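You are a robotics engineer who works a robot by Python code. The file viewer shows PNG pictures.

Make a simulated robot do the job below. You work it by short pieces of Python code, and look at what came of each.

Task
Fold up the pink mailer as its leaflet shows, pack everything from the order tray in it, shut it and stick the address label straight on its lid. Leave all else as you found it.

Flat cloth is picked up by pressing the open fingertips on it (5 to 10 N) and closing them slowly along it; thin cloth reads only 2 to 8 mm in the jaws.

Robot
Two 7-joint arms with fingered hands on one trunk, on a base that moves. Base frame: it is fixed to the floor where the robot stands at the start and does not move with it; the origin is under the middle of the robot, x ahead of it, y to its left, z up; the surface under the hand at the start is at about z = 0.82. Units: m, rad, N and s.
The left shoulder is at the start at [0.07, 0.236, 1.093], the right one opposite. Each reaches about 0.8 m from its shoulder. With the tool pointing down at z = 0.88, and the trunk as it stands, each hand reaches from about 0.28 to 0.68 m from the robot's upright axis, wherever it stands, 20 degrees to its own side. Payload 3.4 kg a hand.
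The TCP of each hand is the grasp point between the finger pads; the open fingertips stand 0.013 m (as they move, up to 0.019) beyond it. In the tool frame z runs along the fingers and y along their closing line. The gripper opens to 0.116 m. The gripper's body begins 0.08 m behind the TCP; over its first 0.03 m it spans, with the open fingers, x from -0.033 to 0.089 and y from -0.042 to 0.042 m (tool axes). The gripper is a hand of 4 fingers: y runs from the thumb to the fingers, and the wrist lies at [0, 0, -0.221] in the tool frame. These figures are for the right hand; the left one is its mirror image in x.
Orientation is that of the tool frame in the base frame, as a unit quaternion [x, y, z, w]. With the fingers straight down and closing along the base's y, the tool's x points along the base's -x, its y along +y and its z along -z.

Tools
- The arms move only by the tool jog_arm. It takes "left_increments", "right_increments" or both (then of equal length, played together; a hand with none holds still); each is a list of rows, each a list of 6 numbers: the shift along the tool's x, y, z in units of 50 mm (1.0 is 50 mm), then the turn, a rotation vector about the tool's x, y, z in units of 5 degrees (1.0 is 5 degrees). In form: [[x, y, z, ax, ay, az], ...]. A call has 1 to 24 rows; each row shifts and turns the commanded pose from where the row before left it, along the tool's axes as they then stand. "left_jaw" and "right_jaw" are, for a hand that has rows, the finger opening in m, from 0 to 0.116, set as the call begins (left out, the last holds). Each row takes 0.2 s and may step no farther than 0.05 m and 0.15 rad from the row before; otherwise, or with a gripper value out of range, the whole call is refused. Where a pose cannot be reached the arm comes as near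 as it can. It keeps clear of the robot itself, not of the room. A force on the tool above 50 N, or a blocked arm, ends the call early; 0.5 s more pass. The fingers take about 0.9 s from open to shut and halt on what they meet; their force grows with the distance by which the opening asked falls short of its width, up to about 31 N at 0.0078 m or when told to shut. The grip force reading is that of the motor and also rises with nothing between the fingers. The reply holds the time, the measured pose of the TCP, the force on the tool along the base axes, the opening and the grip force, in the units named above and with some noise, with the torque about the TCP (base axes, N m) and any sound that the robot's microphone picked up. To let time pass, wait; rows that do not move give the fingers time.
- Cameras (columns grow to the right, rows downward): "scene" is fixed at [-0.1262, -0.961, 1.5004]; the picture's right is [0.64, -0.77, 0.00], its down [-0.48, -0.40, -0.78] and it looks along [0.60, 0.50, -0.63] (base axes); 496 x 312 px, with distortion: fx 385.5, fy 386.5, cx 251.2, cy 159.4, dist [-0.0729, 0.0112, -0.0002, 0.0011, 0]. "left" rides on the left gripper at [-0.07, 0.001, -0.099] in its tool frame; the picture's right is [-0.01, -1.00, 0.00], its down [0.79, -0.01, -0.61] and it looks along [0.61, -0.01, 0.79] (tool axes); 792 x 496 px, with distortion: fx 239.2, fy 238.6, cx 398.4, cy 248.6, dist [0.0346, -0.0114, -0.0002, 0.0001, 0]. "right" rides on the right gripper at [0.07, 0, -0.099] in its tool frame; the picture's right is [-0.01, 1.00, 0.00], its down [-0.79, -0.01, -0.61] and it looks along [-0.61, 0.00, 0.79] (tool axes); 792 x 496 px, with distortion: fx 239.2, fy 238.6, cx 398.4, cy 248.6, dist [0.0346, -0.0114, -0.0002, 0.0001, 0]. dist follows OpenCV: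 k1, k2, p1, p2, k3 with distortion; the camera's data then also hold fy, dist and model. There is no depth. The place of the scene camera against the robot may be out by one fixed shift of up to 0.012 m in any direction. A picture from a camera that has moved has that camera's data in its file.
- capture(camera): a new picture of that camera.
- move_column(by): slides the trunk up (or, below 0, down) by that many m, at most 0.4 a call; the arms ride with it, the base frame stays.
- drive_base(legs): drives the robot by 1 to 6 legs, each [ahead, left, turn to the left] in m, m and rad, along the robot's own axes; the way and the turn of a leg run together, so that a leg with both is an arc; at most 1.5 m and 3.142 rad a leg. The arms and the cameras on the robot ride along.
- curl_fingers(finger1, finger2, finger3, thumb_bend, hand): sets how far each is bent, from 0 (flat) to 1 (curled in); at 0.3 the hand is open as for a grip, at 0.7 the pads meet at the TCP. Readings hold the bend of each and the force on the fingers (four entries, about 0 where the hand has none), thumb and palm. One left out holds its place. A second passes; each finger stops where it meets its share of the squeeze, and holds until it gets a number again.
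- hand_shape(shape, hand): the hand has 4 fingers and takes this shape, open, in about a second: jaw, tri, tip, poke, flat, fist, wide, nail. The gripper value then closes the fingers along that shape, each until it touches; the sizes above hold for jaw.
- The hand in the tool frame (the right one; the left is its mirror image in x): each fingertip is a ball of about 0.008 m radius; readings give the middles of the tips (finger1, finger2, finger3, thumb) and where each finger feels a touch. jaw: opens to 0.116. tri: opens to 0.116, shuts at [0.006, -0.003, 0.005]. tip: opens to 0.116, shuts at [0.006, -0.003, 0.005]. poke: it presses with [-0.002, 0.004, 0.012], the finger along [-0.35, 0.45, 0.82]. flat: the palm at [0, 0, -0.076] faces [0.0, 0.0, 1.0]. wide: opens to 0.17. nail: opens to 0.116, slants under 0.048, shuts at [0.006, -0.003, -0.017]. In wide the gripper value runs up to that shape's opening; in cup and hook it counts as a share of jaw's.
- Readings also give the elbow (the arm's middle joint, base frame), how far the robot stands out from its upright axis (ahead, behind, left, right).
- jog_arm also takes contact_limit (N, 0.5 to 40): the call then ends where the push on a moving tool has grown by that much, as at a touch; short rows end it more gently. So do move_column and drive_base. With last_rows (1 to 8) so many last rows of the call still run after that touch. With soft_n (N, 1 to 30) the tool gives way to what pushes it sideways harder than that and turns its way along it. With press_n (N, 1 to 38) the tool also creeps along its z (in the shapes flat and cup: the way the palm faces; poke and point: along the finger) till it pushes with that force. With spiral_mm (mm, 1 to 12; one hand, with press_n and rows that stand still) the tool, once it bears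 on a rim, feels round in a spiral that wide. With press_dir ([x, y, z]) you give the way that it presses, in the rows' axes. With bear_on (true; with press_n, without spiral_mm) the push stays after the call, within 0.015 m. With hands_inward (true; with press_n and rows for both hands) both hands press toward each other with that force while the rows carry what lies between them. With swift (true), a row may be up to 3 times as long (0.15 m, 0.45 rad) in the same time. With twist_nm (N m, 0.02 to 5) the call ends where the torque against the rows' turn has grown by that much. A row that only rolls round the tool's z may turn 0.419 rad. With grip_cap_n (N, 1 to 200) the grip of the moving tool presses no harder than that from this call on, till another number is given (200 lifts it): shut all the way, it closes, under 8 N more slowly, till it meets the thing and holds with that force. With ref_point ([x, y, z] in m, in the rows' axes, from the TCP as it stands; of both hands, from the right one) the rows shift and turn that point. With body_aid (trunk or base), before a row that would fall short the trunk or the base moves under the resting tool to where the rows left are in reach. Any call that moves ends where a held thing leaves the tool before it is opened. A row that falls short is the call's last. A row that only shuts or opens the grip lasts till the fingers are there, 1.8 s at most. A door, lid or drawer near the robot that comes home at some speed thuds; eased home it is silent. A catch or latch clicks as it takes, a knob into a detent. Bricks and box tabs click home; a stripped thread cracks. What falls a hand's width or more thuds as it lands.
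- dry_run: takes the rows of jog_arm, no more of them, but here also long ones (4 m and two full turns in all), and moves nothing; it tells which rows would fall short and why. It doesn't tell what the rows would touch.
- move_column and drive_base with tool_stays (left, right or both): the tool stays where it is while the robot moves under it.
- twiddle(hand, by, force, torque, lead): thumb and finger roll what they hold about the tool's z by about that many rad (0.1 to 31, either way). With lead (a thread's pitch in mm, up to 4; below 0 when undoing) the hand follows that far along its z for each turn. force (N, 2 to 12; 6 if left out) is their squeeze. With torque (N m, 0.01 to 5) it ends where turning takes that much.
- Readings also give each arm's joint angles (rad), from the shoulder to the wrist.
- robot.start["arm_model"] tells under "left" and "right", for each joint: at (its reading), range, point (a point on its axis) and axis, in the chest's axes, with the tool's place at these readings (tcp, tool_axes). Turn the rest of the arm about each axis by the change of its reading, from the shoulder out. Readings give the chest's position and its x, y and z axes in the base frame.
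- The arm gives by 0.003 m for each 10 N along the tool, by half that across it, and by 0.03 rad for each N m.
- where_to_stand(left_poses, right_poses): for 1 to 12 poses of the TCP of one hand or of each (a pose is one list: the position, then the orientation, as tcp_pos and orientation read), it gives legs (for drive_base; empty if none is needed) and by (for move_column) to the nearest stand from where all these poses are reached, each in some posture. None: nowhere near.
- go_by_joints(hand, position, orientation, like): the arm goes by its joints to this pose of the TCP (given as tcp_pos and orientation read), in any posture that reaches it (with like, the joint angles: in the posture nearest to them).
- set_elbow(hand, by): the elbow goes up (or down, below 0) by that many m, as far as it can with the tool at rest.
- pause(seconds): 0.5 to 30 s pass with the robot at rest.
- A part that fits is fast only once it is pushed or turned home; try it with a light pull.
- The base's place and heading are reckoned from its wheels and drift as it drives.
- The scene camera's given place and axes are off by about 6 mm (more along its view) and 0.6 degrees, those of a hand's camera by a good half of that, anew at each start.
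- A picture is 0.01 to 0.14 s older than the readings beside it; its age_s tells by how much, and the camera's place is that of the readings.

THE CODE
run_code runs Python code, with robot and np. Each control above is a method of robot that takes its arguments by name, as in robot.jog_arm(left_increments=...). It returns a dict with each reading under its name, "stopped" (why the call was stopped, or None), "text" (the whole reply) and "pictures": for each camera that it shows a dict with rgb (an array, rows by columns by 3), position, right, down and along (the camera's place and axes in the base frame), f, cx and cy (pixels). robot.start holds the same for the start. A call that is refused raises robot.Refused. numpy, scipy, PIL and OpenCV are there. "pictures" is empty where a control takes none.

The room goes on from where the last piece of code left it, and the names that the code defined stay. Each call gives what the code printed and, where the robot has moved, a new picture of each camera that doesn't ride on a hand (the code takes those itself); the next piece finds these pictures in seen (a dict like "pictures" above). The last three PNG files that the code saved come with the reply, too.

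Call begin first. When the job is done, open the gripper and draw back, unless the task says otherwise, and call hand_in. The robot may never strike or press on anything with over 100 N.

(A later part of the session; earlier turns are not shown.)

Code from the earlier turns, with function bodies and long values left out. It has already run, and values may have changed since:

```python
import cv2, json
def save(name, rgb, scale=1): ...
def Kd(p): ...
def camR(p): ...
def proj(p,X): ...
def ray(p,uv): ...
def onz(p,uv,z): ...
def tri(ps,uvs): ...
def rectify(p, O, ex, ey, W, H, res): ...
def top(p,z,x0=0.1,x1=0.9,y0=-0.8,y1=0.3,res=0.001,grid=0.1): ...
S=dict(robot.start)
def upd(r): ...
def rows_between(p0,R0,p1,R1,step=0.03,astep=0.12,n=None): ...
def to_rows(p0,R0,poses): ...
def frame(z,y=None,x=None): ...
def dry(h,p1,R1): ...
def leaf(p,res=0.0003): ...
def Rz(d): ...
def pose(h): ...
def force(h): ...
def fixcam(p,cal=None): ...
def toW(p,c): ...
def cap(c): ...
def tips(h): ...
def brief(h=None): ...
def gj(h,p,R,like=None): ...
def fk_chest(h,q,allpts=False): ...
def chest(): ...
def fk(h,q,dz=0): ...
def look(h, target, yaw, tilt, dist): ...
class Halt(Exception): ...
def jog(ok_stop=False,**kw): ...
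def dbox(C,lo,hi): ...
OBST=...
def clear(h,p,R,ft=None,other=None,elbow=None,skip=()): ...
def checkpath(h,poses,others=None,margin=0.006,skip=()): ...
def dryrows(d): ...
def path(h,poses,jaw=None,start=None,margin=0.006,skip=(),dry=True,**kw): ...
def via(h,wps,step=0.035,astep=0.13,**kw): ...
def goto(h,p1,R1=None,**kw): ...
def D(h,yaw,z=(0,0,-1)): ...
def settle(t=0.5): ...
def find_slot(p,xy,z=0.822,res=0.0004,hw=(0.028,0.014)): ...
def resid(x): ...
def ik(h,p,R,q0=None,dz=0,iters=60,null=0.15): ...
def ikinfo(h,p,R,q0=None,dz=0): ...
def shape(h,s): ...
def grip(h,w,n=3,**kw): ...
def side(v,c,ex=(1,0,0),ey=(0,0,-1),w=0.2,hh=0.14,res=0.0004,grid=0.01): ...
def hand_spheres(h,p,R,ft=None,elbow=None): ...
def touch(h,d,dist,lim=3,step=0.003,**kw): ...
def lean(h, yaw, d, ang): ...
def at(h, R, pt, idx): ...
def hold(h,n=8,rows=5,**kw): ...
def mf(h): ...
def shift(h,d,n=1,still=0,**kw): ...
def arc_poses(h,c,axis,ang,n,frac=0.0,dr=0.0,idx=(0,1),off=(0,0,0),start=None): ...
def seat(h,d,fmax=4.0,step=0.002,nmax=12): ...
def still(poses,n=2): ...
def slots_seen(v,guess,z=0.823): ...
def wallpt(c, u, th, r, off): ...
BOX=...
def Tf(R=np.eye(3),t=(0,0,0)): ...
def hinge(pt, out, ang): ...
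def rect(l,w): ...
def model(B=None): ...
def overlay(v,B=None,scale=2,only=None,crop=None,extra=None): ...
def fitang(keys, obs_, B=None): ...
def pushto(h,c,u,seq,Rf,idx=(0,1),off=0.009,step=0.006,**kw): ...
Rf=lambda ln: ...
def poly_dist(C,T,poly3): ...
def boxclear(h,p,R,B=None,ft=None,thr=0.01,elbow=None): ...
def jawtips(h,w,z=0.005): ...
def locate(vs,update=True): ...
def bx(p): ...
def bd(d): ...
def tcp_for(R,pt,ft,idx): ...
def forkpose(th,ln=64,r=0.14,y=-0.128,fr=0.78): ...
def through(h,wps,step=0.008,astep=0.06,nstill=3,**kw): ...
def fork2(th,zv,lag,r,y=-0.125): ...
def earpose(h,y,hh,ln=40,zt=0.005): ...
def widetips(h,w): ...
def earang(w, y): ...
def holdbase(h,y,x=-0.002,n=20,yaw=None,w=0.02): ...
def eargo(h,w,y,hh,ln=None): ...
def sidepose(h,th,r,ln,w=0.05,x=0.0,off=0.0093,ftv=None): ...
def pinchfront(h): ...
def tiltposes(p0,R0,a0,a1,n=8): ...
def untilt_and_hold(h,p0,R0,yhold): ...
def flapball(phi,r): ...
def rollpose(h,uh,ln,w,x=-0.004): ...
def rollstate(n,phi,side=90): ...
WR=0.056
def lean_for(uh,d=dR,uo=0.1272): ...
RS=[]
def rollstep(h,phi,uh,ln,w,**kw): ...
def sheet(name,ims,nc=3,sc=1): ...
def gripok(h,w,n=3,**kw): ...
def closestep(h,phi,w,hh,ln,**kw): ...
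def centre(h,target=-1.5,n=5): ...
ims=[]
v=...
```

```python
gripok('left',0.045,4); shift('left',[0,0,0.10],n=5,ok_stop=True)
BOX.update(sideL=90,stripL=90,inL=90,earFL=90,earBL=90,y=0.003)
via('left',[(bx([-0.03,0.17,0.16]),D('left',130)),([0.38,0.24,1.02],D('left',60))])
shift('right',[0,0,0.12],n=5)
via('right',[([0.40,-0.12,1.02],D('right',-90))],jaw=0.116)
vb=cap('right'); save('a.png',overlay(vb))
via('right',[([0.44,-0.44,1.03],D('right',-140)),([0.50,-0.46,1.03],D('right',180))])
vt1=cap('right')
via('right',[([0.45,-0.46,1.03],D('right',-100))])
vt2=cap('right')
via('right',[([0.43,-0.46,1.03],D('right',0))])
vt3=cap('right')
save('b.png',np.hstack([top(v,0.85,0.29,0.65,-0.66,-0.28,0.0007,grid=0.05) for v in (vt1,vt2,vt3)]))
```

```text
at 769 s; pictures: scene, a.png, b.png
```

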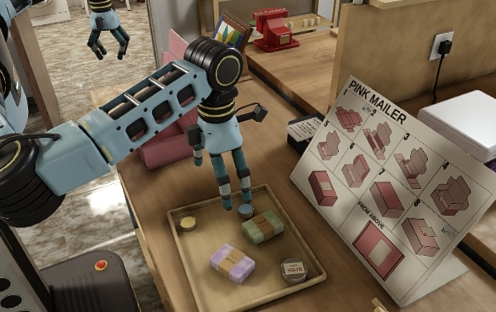

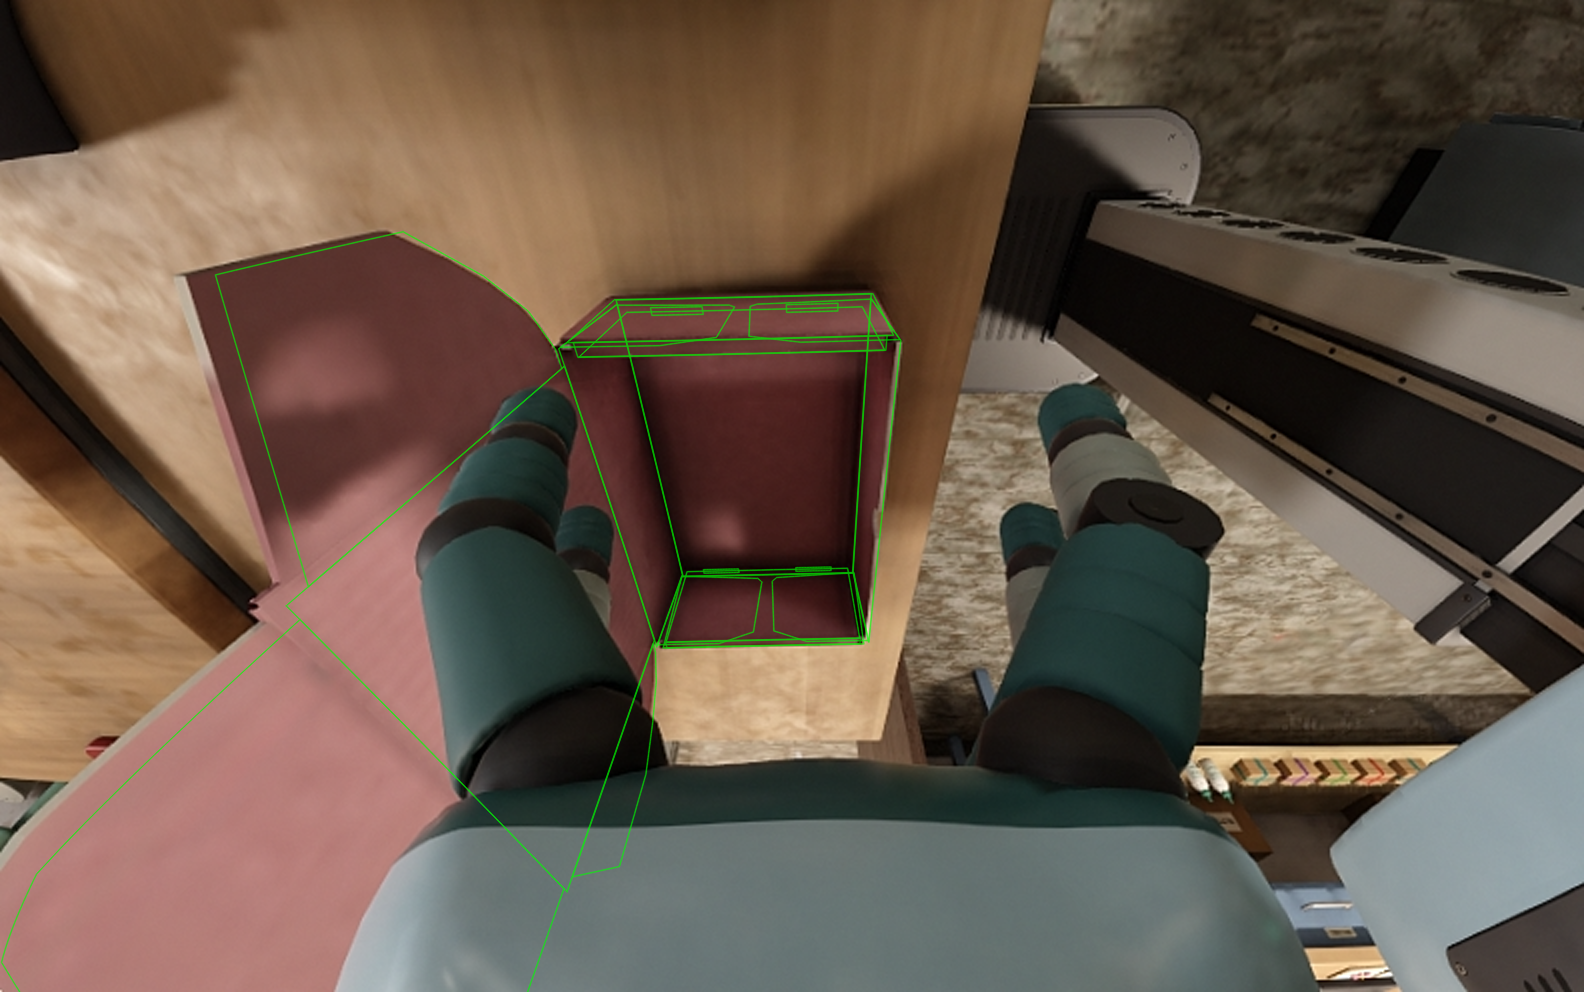

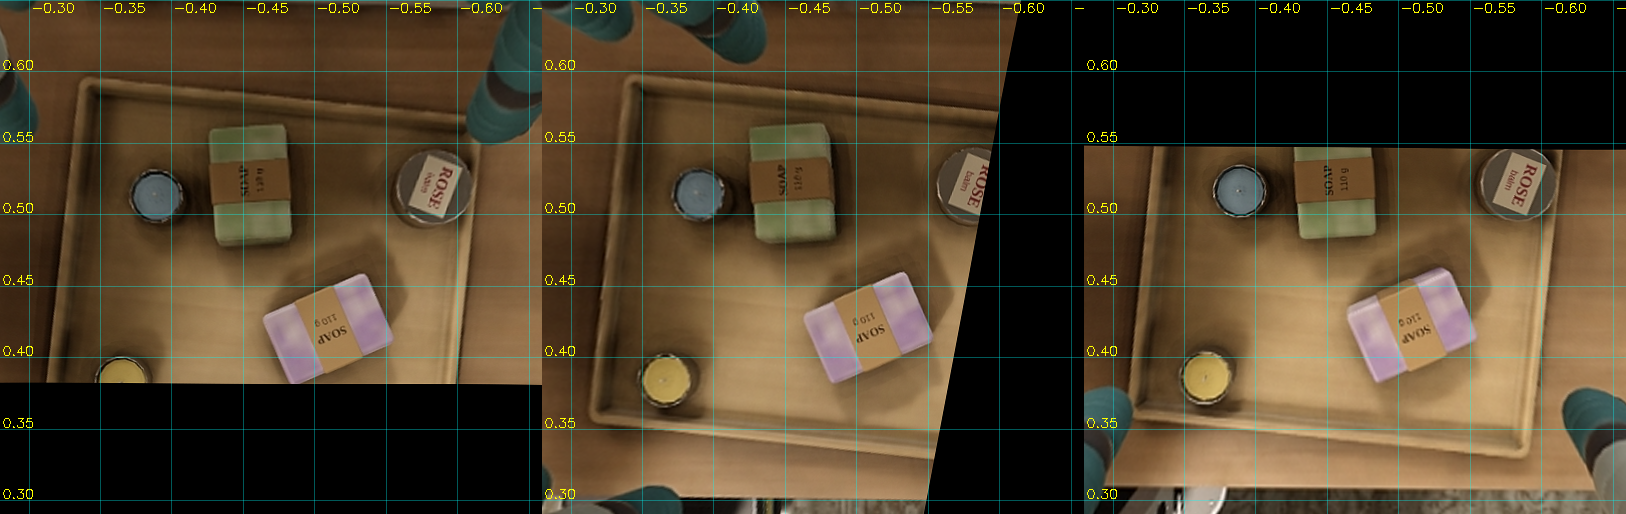

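```python
print(OBST)
print(BOX)
print(brief('left')); print(brief('right'))
```

```text
{'frame': ([0.715, 0.2, 0.8], [0.88, 0.44, 1.05]), 'holder': ([0.705, -0.31, 0.8], [0.88, -0.18, 0.895]), 'leaf0': ([0.68, -0.76, 0.8], [0.88, -0.32, 0.9]), 'leaf1': ([0.72, -0.76, 0.9], [0.88, -0.32, 1.0]), 'leaf2': ([0.78, -0.76, 1.0], [0.88, -0.32, 1.1]), 'tray': ([0.335, -0.62, 0.8], [0.61, -0.3, 0.841]), 'table': ([0.293, -1.2, 0.74], [0.885, 0.42, 0.82]), 'wall': ([0.92, -1.5, 0.8], [1.0, -0.17, 1.3])}
{'x': 0.4305, 'y': 0.003, 'yaw': 1.1, 'z': 0.822, 'front': 86.5, 'back': 86, 'lid': 1, 'tuck': 0, 'dustL': 0, 'dustR': 3, 'earFL': 90, 'earFR': 90, 'earBL': 90, 'earBR': 90, 'sideL': 90, 'sideR': 90, 'stripL': 90, 'stripR': 90, 'inL': 90, 'inR': 90}
left p [0.3809 0.2411 1.0193] z [ 0.  0. -1.] y [-0.87  0.5   0.  ] F [ 0.3 -0.6 -0.3] w 0.0448 ff [0.0, 0.1, 0.0, 0.0, 0.0, 0.0] J [ 1.57  1.19 -1.36  2.2  -1.45  1.74  0.5 ] elb [0.2  0.48 1.19]
None
right p [ 0.43   -0.4613  1.0293] z [ 0. -0. -1.] y [-0. -1.  0.] F [ 0.1 -0.3  0.2] w 0.1143 ff [0.1, 0.0, 0.0, 0.0, 0.0, 0.0] J [ 1.38  1.44 -1.14  1.69 -1.57  1.81 -1.32] elb [ 0.14 -0.5   1.18]
None
at 769 s; pictures: none, as the robot has not moved
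```

```python
vr=cap('right'); vs=cap('scene')
save('a.png',vr['rgb'],1.6); save('b.png',vs['rgb'],2.5); save('c.png',top(vr,0.85,0.3,0.65,-0.65,-0.28,0.0004,0.05),1)
```

```text
at 769 s; pictures: a.png, b.png, c.png
```

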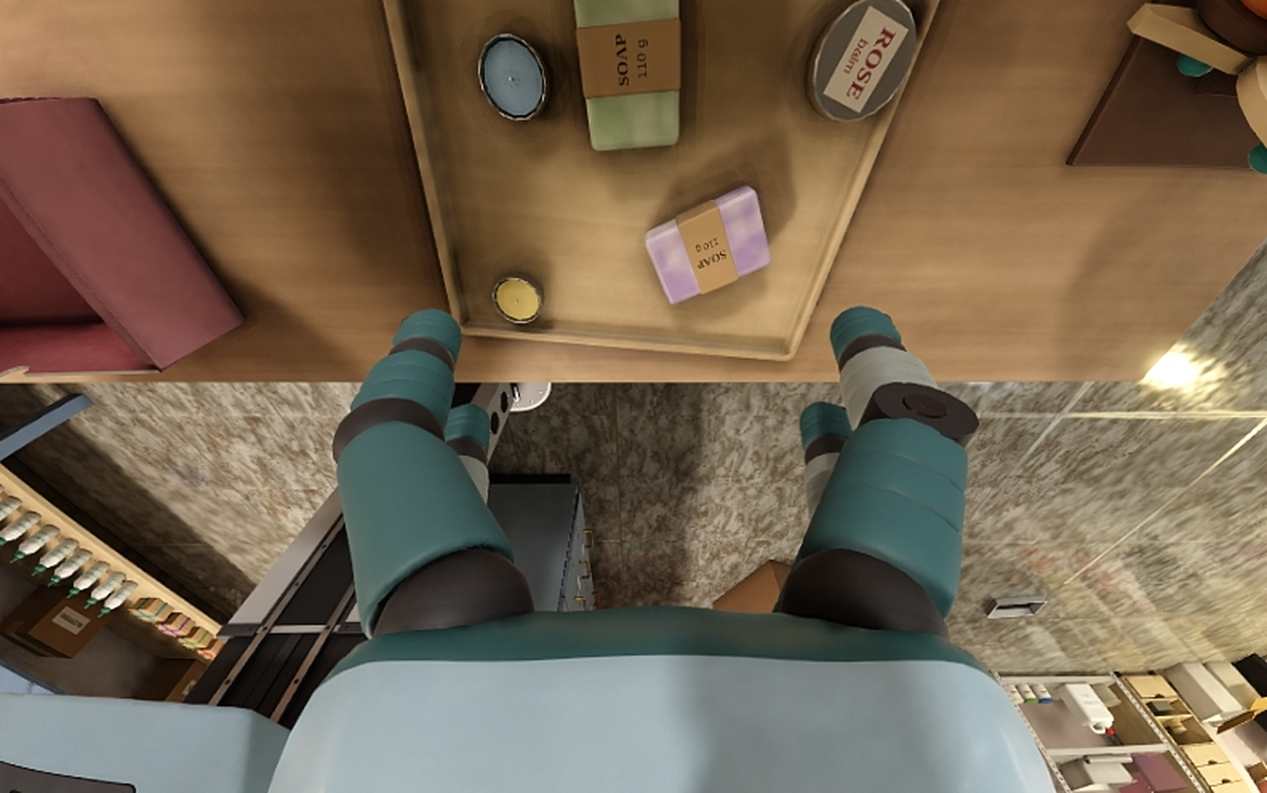

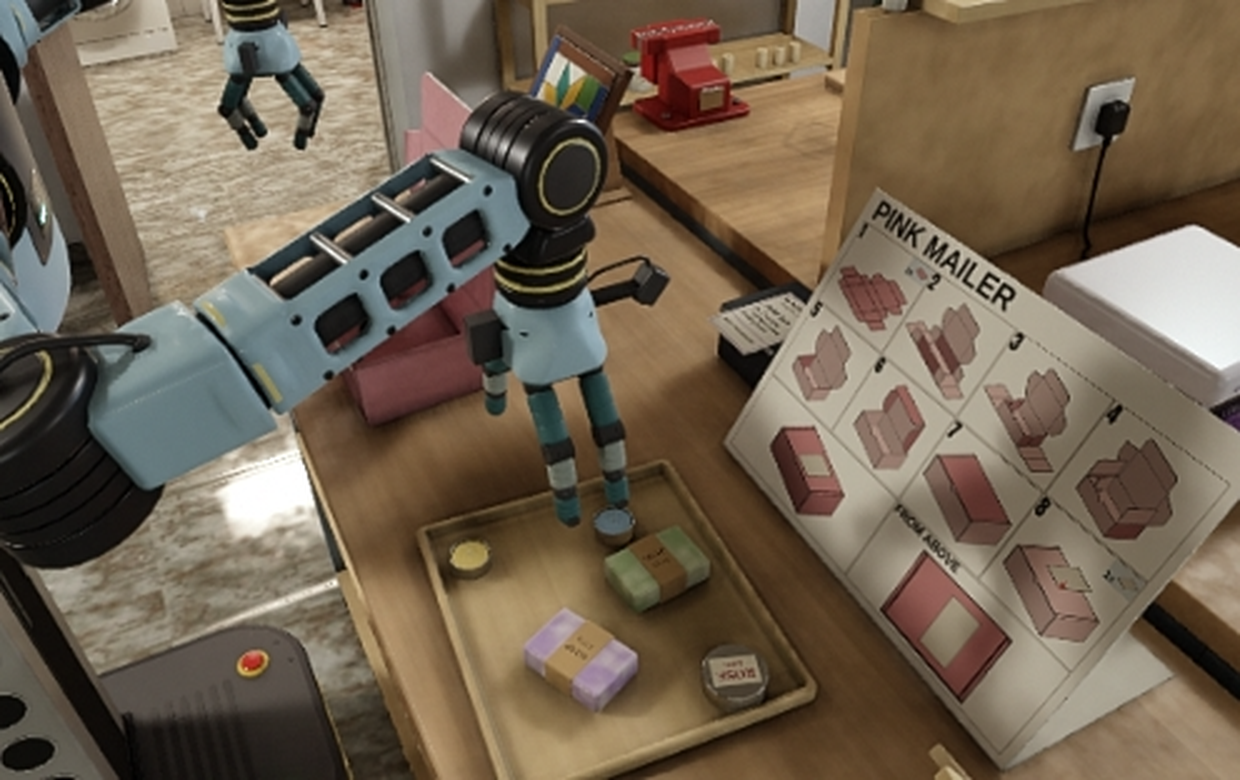

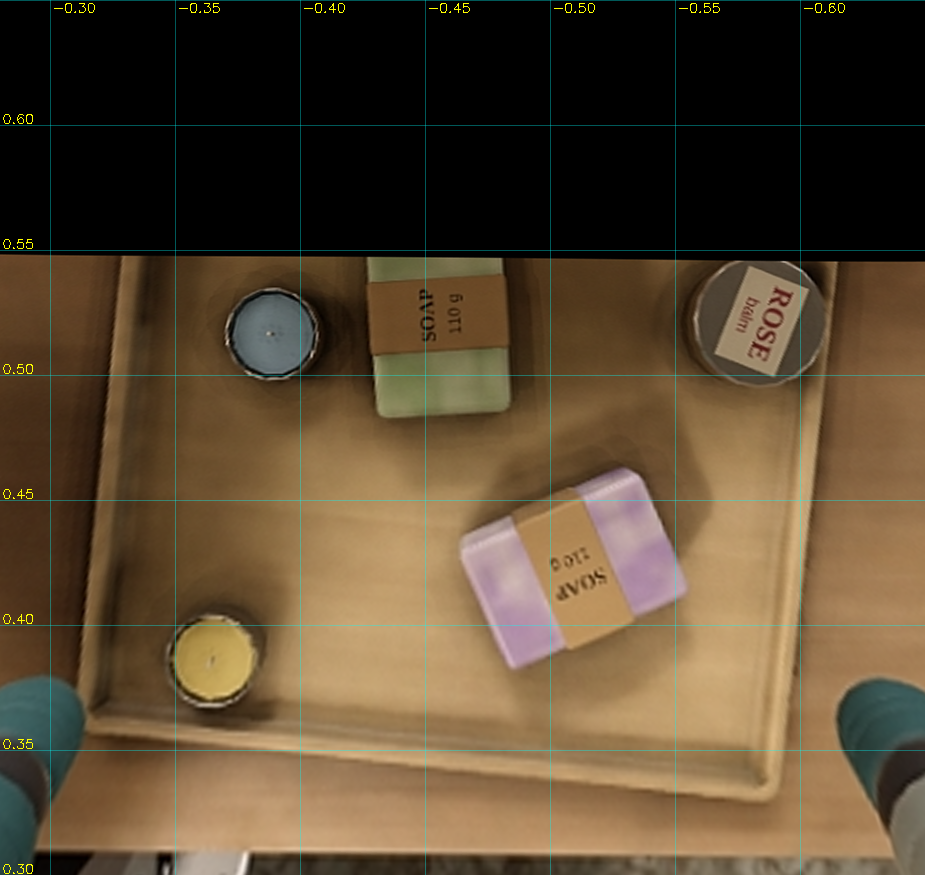

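```python
views=[vt1,vt2,vt3,vr]
print([v['position'].round(3) for v in views])
ITEMS={'yel':(0.385,-0.364,0.016),'blue':(0.514,-0.389,0.016),'green':(0.521,-0.455,0.03),'purple':(0.421,-0.510,0.028),'balm':(0.519,-0.582,0.022)}
def patch(v,c,z,hw,res=0.0005):
    n=int(2*hw/res)
    return rectify(v,[c[0]+hw,c[1]+hw,z],[0,-1,0],[-1,0,0],n,n,res)
def sweep(vs_,c,r,zs):
    out=[]
    for z in zs:
        P=[cv2.GaussianBlur(patch(v,c,z,r).astype(np.float32),(0,0),1.2) for v in vs_]
        n=P[0].shape[0];yy,xx=np.mgrid[:n,:n];m=(yy-n/2)**2+(xx-n/2)**2<(n/2)**2
        ok=[p for p in P if (p.sum(2)[m]>3).mean()>0.98]
        Q=[(p[m]-p[m].mean(0)).ravel() for p in ok];Q=[q/np.linalg.norm(q) for q in Q]
        out.append(np.mean([Q[i]@Q[j] for i in range(len(Q)) for j in range(i)]) if len(Q)>1 else np.nan)
    return np.array(out),len(ok)
zs=np.arange(0.83,0.875,0.001)
ims=[];ZT={}
for k,(x,y,r) in ITEMS.items():
    s,n=sweep(views,(x,y),r if k not in('yel','blue') else 0.022,zs);z=zs[np.nanargmax(s)];ZT[k]=z
    print(k,n,round(z,3),np.nanmax(s).round(3))
    for v in views: ims.append(top(v,z,x-0.055,x+0.055,y-0.055,y+0.055,0.0004,0.02)[:274,:274])
sheet('a.png',ims,4)
```

```text
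[array([ 0.426, -0.464,  1.134]), array([ 0.438, -0.53 ,  1.134]), array([ 0.503, -0.459,  1.134]), array([ 0.503, -0.459,  1.134])]
yel 3 0.843 0.942
blue 4 0.834 0.907
green 2 0.855 0.928
purple 4 0.853 0.914
balm 3 0.844 0.977
at 769 s; pictures: a.png
```

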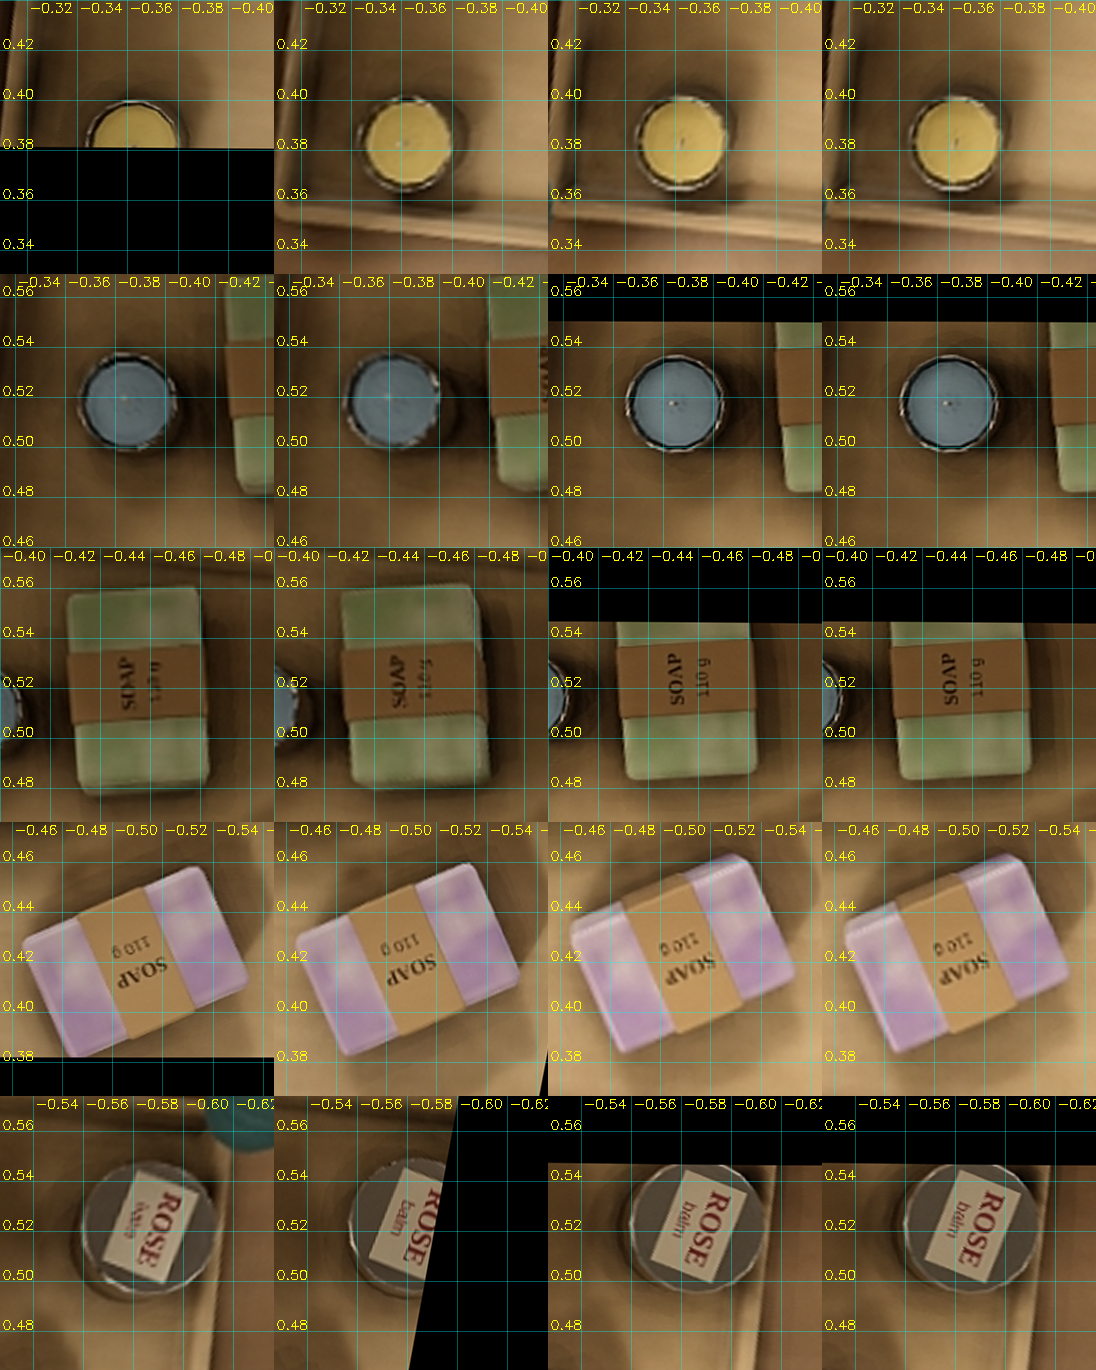

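```python
print(onz(vr,np.array([[667,103]]),0.825))
for yaw in (84,-96):
    ikinfo('right',np.array([0.521,-0.583,0.84]),D('right',yaw))
for yaw in (90,-90,0):
    ikinfo('right',np.array([0.435,0.0,0.84]),D('right',yaw))
    ikinfo('right',np.array([0.435,0.0,0.96]),D('right',yaw))
via('right',[((0.45,-0.47,1.0),D('right',40)),((0.48,-0.50,0.97),D('right',84))],jaw=0.075)
settle('right') if False else None
grip('right',0.075,2)
brief('right')
v=cap('right');vb1=v
save('a.png',v['rgb'],1.6)
```

```text
[[ 0.468  -0.7522  0.825 ]]
right err 0.0860 q [ 1.39  1.03 -1.76  0.71 -1.41  1.23 -3.  ] margin 0.00 j7 elb [ 0.23 -0.45  1.15]
right err 0.0017 q [ 1.24  0.73 -1.    0.2  -1.95  1.39 -0.46] margin 0.16 j4 elb [ 0.28 -0.4   1.12]
right err 0.0000 q [ 1.29  0.28 -1.62  1.57 -1.84  1.45 -1.83] margin 0.56 j6 elb [ 0.33 -0.28  1.11]
right err 0.0000 q [ 1.65  0.31 -1.66  1.66 -1.5   1.5  -1.79] margin 0.51 j6 elb [ 0.34 -0.29  1.2 ]
right err 0.0000 q [ 1.27  0.28 -1.58  1.57 -1.86  1.47  1.3 ] margin 0.53 j6 elb [ 0.33 -0.28  1.1 ]
right err 0.0000 q [ 1.64  0.31 -1.64  1.66 -1.51  1.51  1.35] margin 0.50 j6 elb [ 0.34 -0.29  1.2 ]
right err 0.0000 q [ 1.28  0.28 -1.6   1.57 -1.85  1.46 -0.26] margin 0.54 j6 elb [ 0.33 -0.28  1.1 ]
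right err 0.0000 q [ 1.65  0.31 -1.66  1.66 -1.5   1.5  -0.22] margin 0.51 j6 elb [ 0.34 -0.29  1.2 ]
right p [ 0.4793 -0.4985  0.9699] z [-0.    0.01 -1.  ] y [ 0.99 -0.1  -0.  ] F [ 1.5 -1.2 -0.8] w 0.0762 ff [0.0, 0.0, 0.0, 0.0, 0.1, 0.1] J [ 1.36  1.28 -1.28  1.36 -1.65  1.66 -2.97] elb [ 0.17 -0.49  1.17]
at 773 s; pictures: scene, a.png
```

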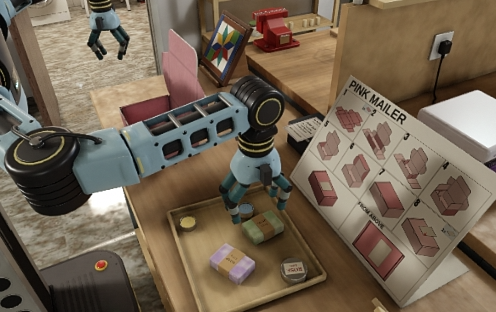

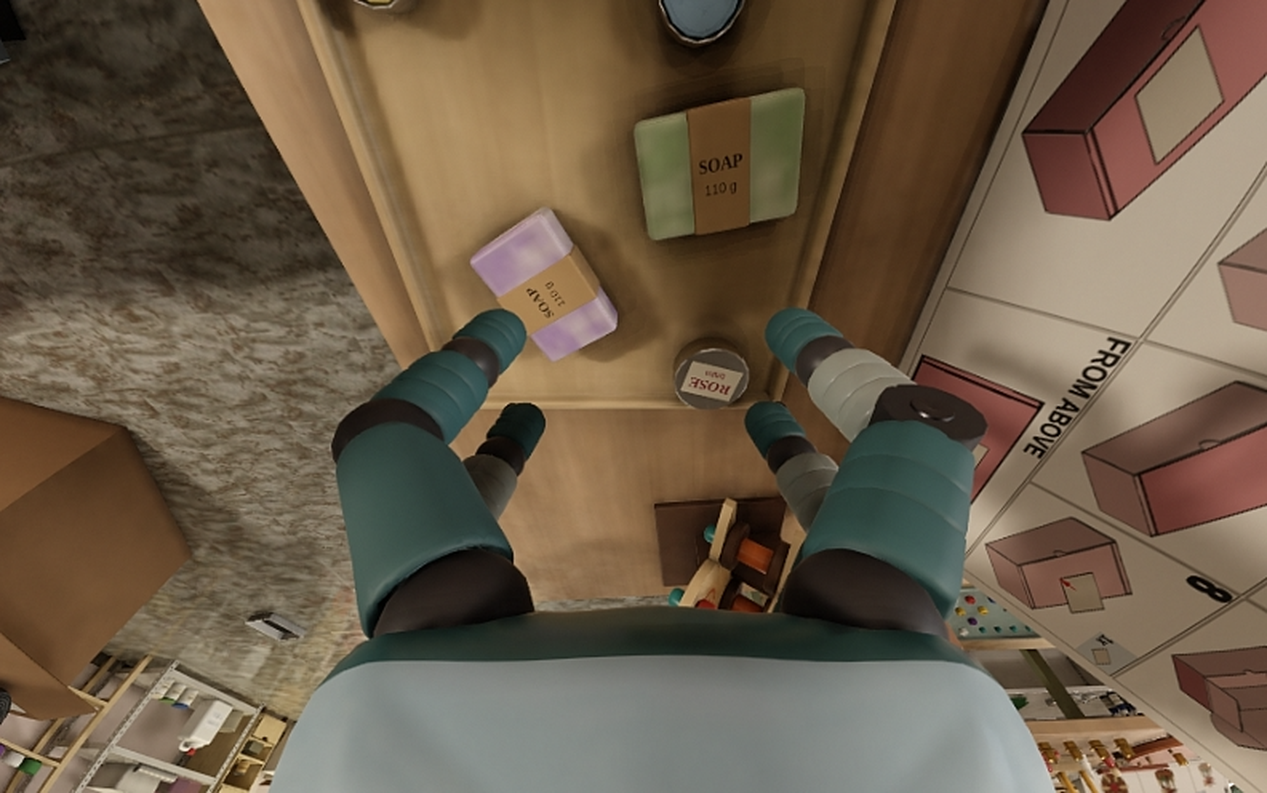

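```python
OBST['toy']=([0.45,-0.95,0.8],[0.68,-0.74,1.05])
via('right',[((0.46,-0.48,1.0),D('right',40)),((0.46,-0.48,1.0),D('right',-30)),((0.47,-0.50,1.0),D('right',-96))])
r=robot.move_column(by=-0.05);upd(r)
brief('right');brief('left')
goto('right',(0.519,-0.575,0.92),D('right',-96),jaw=0.066)
grip('right',0.066,2)
brief('right')
v=cap('right');vb2=v
save('a.png',v['rgb'],1.6)
s,n=sweep([vt1,vt3,vb1,vb2],(0.521,-0.585),0.022,zs);print(n,zs[np.argmax(s)],s.max())
z=zs[np.argmax(s)]
sheet('b.png',[top(q,z,0.46,0.58,-0.645,-0.525,0.00025,0.01)[:478,:478] for q in (vb1,vb2)]+[top(q,0.84,0.46,0.58,-0.645,-0.525,0.00025,0.01)[:478,:478] for q in (vb1,vb2)],2)
```

```text
right p [ 0.4711 -0.5009  0.9513] z [ 0.   -0.01 -1.  ] y [-0.99  0.11 -0.  ] F [-0.7 -0.6 -0.3] w 0.0762 ff [0.1, 0.0, 0.0, 0.0, 0.0, 0.0] J [ 1.42  1.31 -1.24  1.4  -1.65  1.75  0.18] elb [ 0.17 -0.49  1.12]
left p [0.3793 0.2397 0.9687] z [ 0.  0. -1.] y [-0.87  0.5   0.  ] F [ 1.1 -0.6 -0.3] w 0.0448 ff [0.0, 0.0, 0.1, 0.0, 0.0, 0.1] J [ 1.58  1.19 -1.36  2.2  -1.44  1.75  0.5 ] elb [0.2  0.48 1.13]
right p [ 0.5198 -0.5746  0.9208] z [-0.  0. -1.] y [-1.   0.1  0. ] F [-0.7 -0.5  0.6] w 0.0655 ff [0.0, 0.1, 0.0, 0.0, 0.0, 0.0] J [ 1.46  1.02 -1.26  0.73 -1.77  1.67 -0.21] elb [ 0.24 -0.45  1.12]
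4 0.852 0.8087735
at 782 s; pictures: scene, a.png, b.png
```

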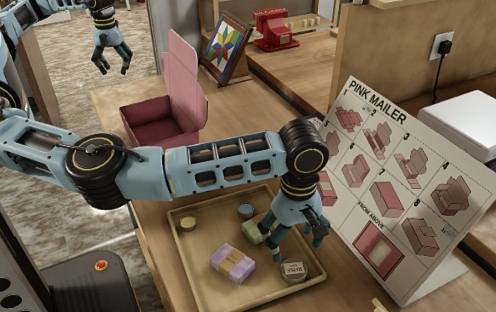

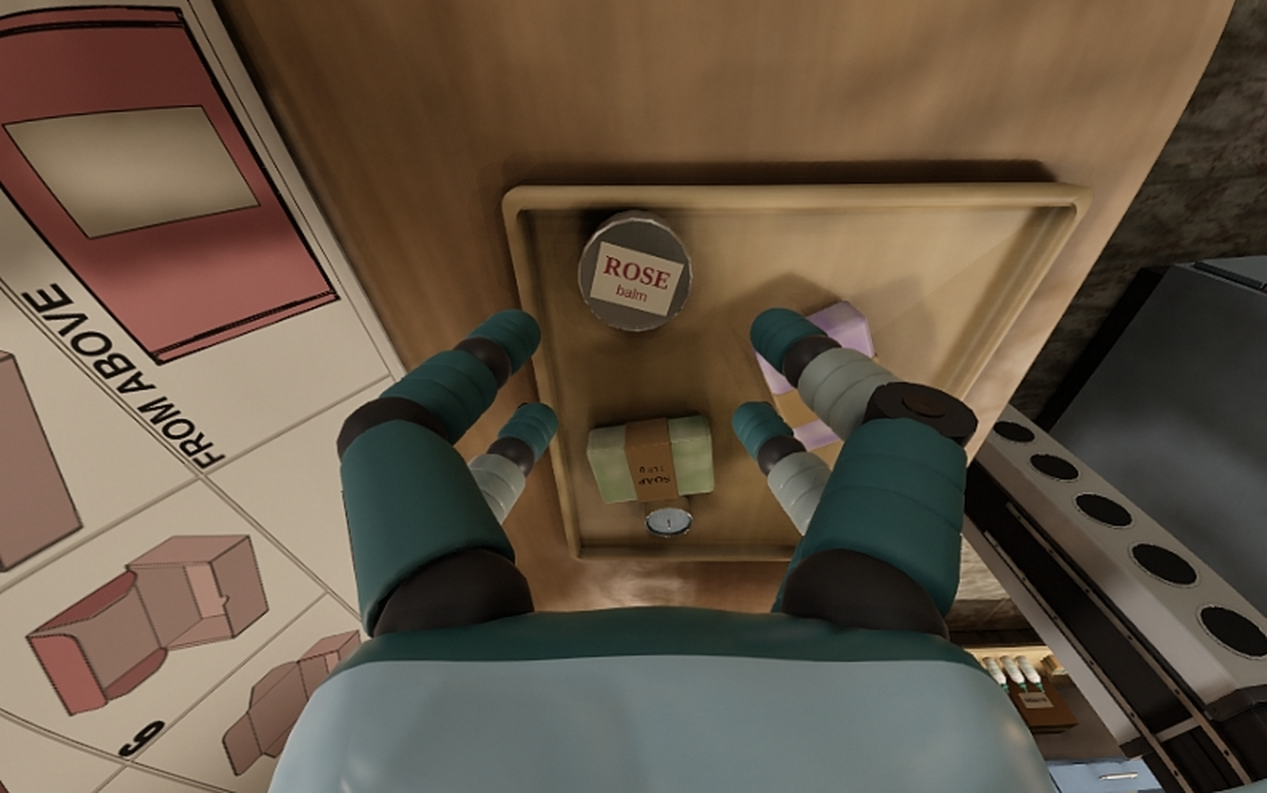

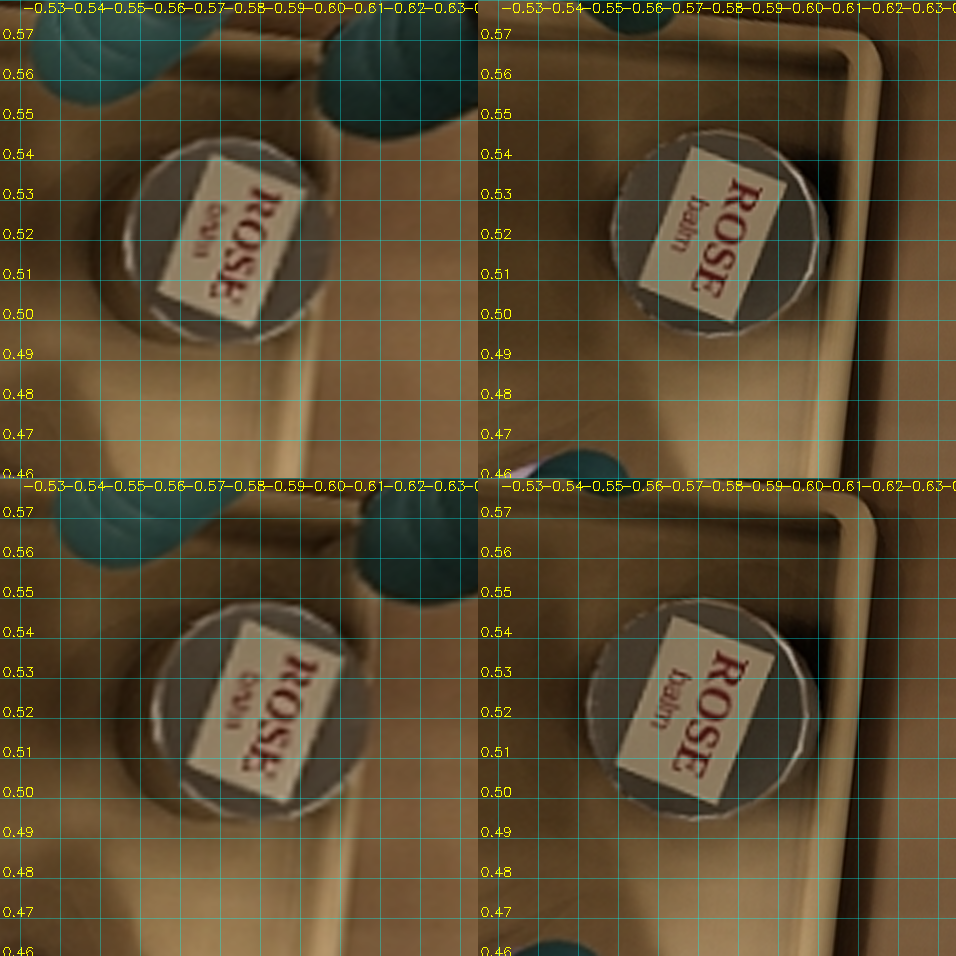

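```python
R=D('right',-96)
goto('right',(0.521,-0.5705,0.875),R,jaw=0.053,skip=('tray',))
grip('right',0.053,2)
print(np.array(S['right_fingertips']));print(tips('right'))
p,_=pose('right')
r=touch('right',np.array([0.521,-0.5705,0.8425])-p,np.linalg.norm(np.array([0.521,-0.5705,0.8425])-p),lim=3)
print(r['stopped']);brief('right');print(tips('right'))
v=cap('right');save('a.png',v['rgb'],1.6)
```

```text
[[ 0.0193  0.0339  0.0039]
 [-0.0191  0.0339  0.0044]
 [-0.0188 -0.034   0.0047]
 [ 0.0186 -0.0336  0.0042]]
[[ 0.4844 -0.5857  0.8695]
 [ 0.4885 -0.5475  0.8691]
 [ 0.556  -0.5551  0.8687]
 [ 0.5516 -0.5923  0.8691]]
None
right p [ 0.5224 -0.5711  0.8428] z [-0.  0. -1.] y [-0.99  0.11  0.  ] F [ 0.2 -0.  -0.4] w 0.0523 ff [0.0, 0.0, 0.0, 0.0, 0.0, 0.0] J [ 1.31  0.98 -1.26  0.68 -1.72  1.51 -0.21] elb [ 0.24 -0.45  1.09]
[[ 0.4866 -0.5866  0.8389]
 [ 0.4907 -0.5485  0.8385]
 [ 0.5582 -0.5561  0.8381]
 [ 0.5538 -0.5933  0.8385]]
at 786 s; pictures: scene, a.png
```

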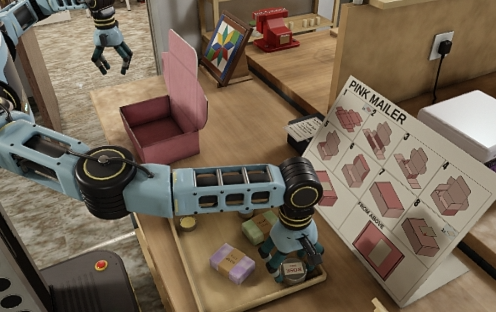

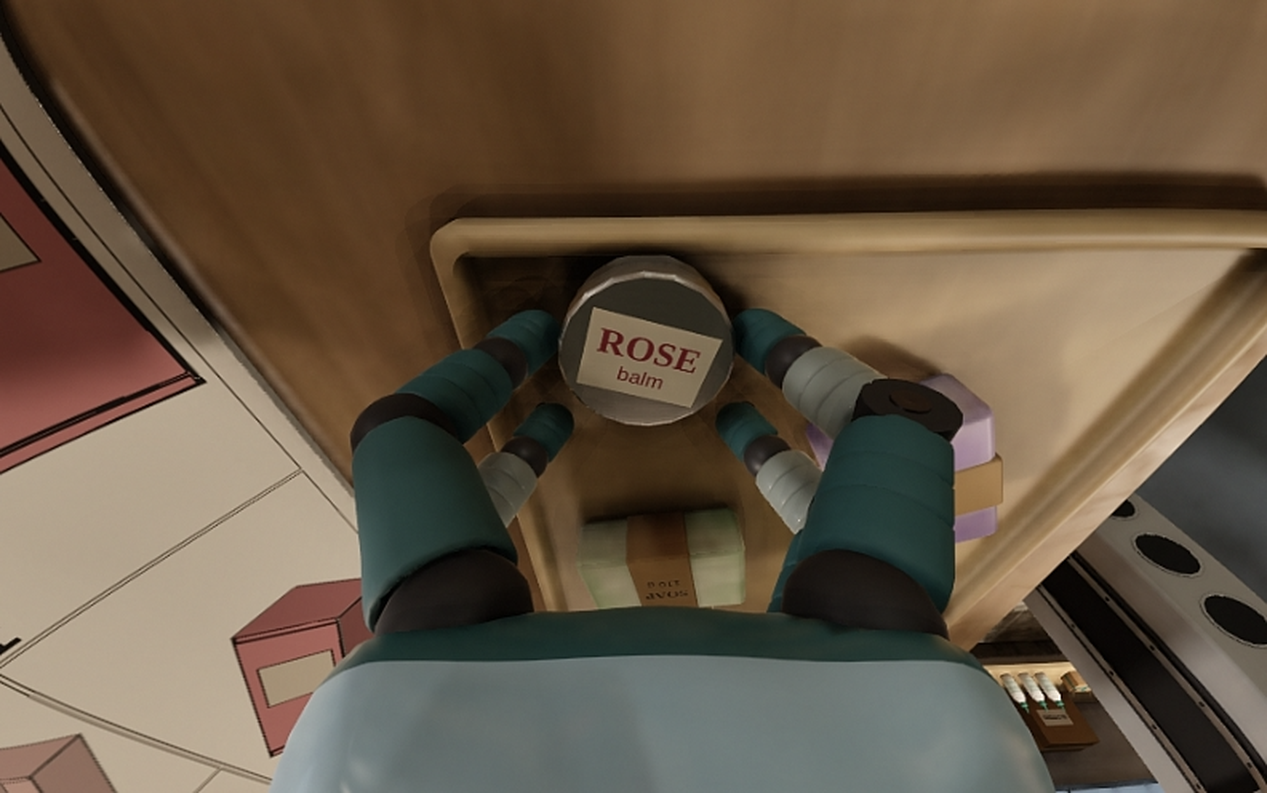

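```python
gripok('right',0.028,6,grip_cap_n=10)
brief('right');print(tips('right'))
shift('right',(0,0.002,0.02),4,2);brief('right')
v=cap('right');save('a.png',v['rgb'],1.6)
```

```text
right p [ 0.5221 -0.5713  0.8427] z [-0.  0. -1.] y [-0.99  0.11  0.  ] F [ 0.1  0.1 -0.1] w 0.039 ff [10.9, 0.0, 0.0, 0.1, 10.9, 0.0] J [ 1.3   0.99 -1.26  0.68 -1.72  1.51 -0.21] elb [ 0.24 -0.45  1.09]
[[ 0.489  -0.5871  0.8382]
 [ 0.5129 -0.5516  0.8415]
 [ 0.5361 -0.5538  0.8411]
 [ 0.551  -0.5934  0.8384]]
right p [ 0.522  -0.5679  0.8615] z [-0.  0. -1.] y [-0.99  0.11  0.  ] F [ 0.   0.4 -0.7] w 0.039 ff [10.9, 0.1, 0.0, 0.1, 10.9, 0.0] J [ 1.34  1.01 -1.26  0.73 -1.73  1.55 -0.19] elb [ 0.24 -0.45  1.1 ]
at 789 s; pictures: scene, a.png
```

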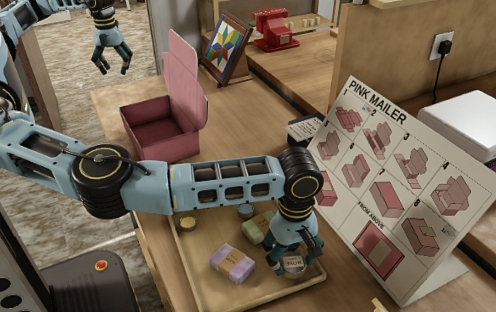

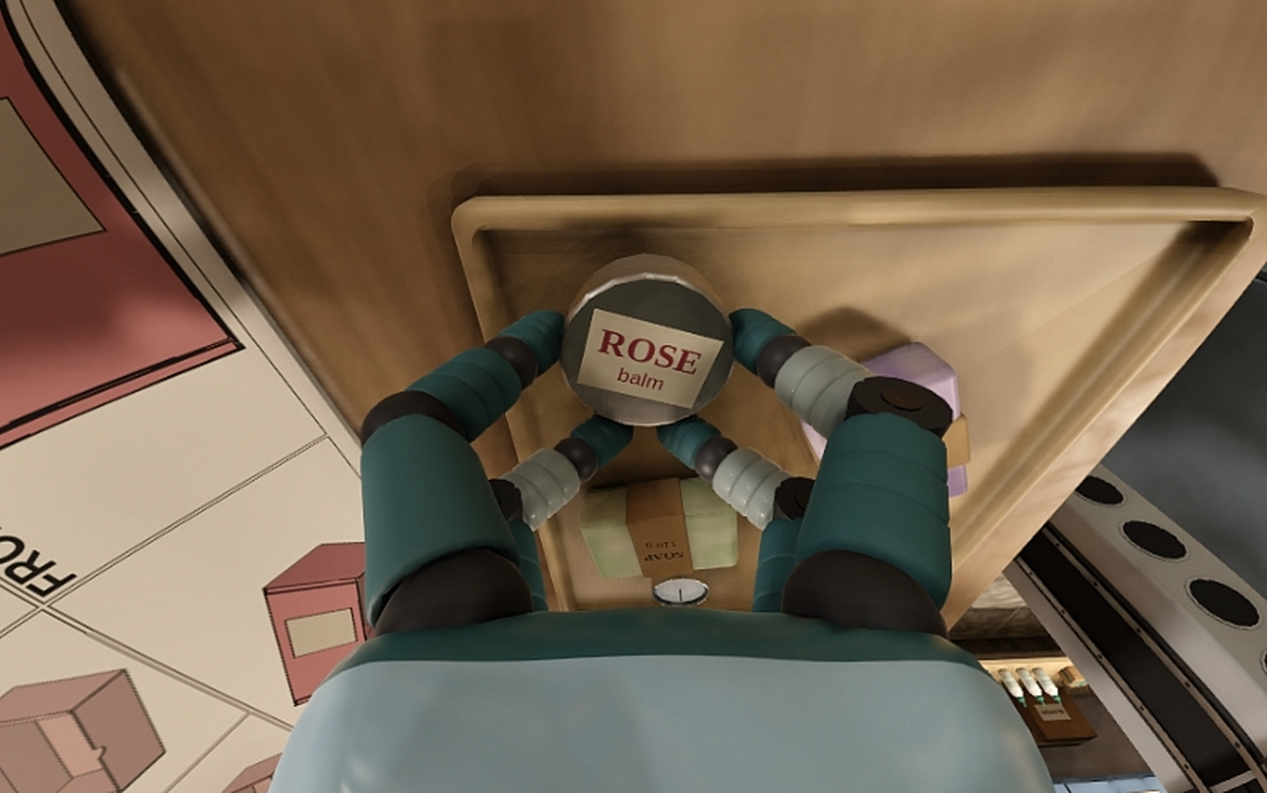

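```python
vh=v
ims=[]
for z in (0.862,0.866,0.870):
    ims.append(top(vh,z,0.47,0.57,-0.63,-0.53,0.00025,0.01)[:398,:398])
for z in (0.844,0.848,0.852):
    ims.append(top(vb2,z,0.47,0.57,-0.63,-0.53,0.00025,0.01)[:398,:398])
for z in (0.844,0.848,0.852):
    ims.append(top(vb1,z,0.47,0.57,-0.63,-0.53,0.00025,0.01)[:398,:398])
sheet('a.png',ims,3)
print(tips('right'));print(proj(vh,tips('right'))*1.6)
```

```text
[[ 0.4889 -0.5836  0.857 ]
 [ 0.5128 -0.5481  0.8603]
 [ 0.536  -0.5504  0.8599]
 [ 0.5508 -0.5899  0.8572]]
[[744.2802 323.7413]
 [674.8979 422.7405]
 [611.3975 423.2101]
 [545.1315 327.0003]]
at 789 s; pictures: a.png
```

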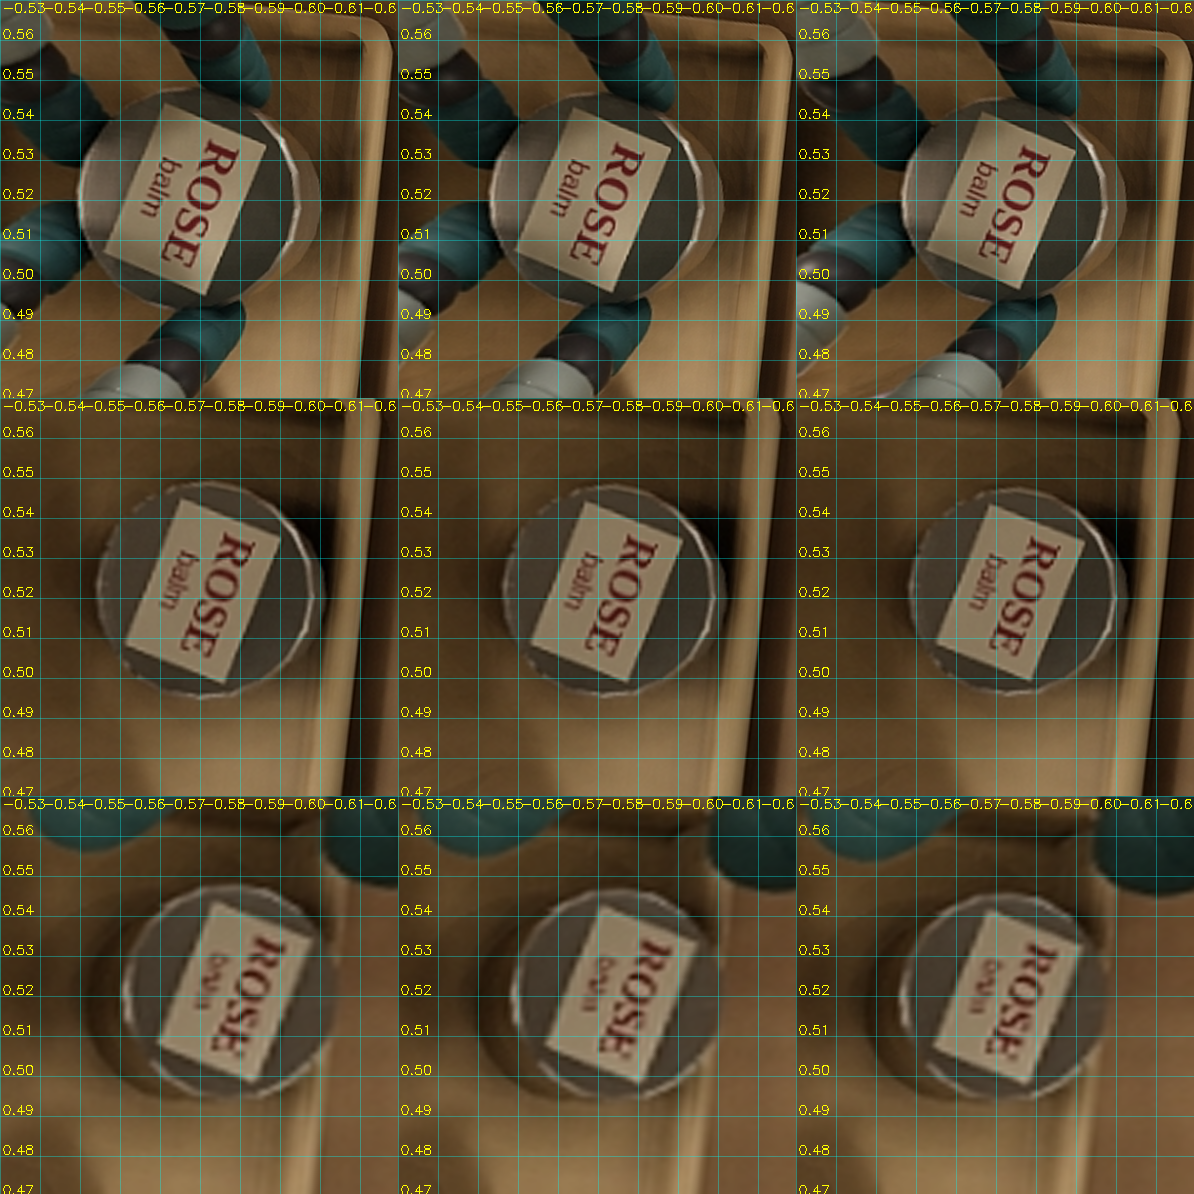

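```python
R=D('right',-96)
goto('right',(0.522,-0.555,0.850),R,skip=('tray',),step=0.01)
r=touch('right',(0,0,-1),0.009,lim=1.5,step=0.002);print(r['stopped']);brief('right')
gripok('right',0.054,4)
p,_=pose('right');c=p+R.apply([0.014,0.0005,0]);print(c)
goto('right',(c[0],c[1],0.8425),R,skip=('tray',),step=0.005)
grip('right',0.054,2)
v=cap('right');save('b.png',v['rgb'],1.2)
gripok('right',0.028,6,grip_cap_n=10)
brief('right');print(tips('right'))
v=cap('right');save('a.png',v['rgb'],1.2)
```

```text
None
right p [ 0.5214 -0.5554  0.8419] z [-0.  0. -1.] y [-0.99  0.11  0.  ] F [ 0.5 -0.9  1.3] w 0.039 ff [10.8, 0.1, 0.1, 0.0, 11.2, 0.0] J [ 1.28  1.03 -1.26  0.8  -1.72  1.51 -0.13] elb [ 0.23 -0.46  1.09]
[ 0.5192 -0.5694  0.8415]
right p [ 0.5199 -0.5696  0.8436] z [-0. -0. -1.] y [-0.99  0.1   0.  ] F [-0.2  0.6  0.1] w 0.0361 ff [7.9, 7.3, 7.3, 0.0, 7.4, 0.0] J [ 1.29  1.01 -1.26  0.74 -1.72  1.51 -0.19] elb [ 0.23 -0.46  1.09]
[[ 0.4921 -0.5861  0.8389]
 [ 0.4971 -0.5476  0.8401]
 [ 0.5473 -0.5522  0.8398]
 [ 0.5424 -0.5915  0.8395]]
at 797 s; pictures: scene, b.png, a.png
```

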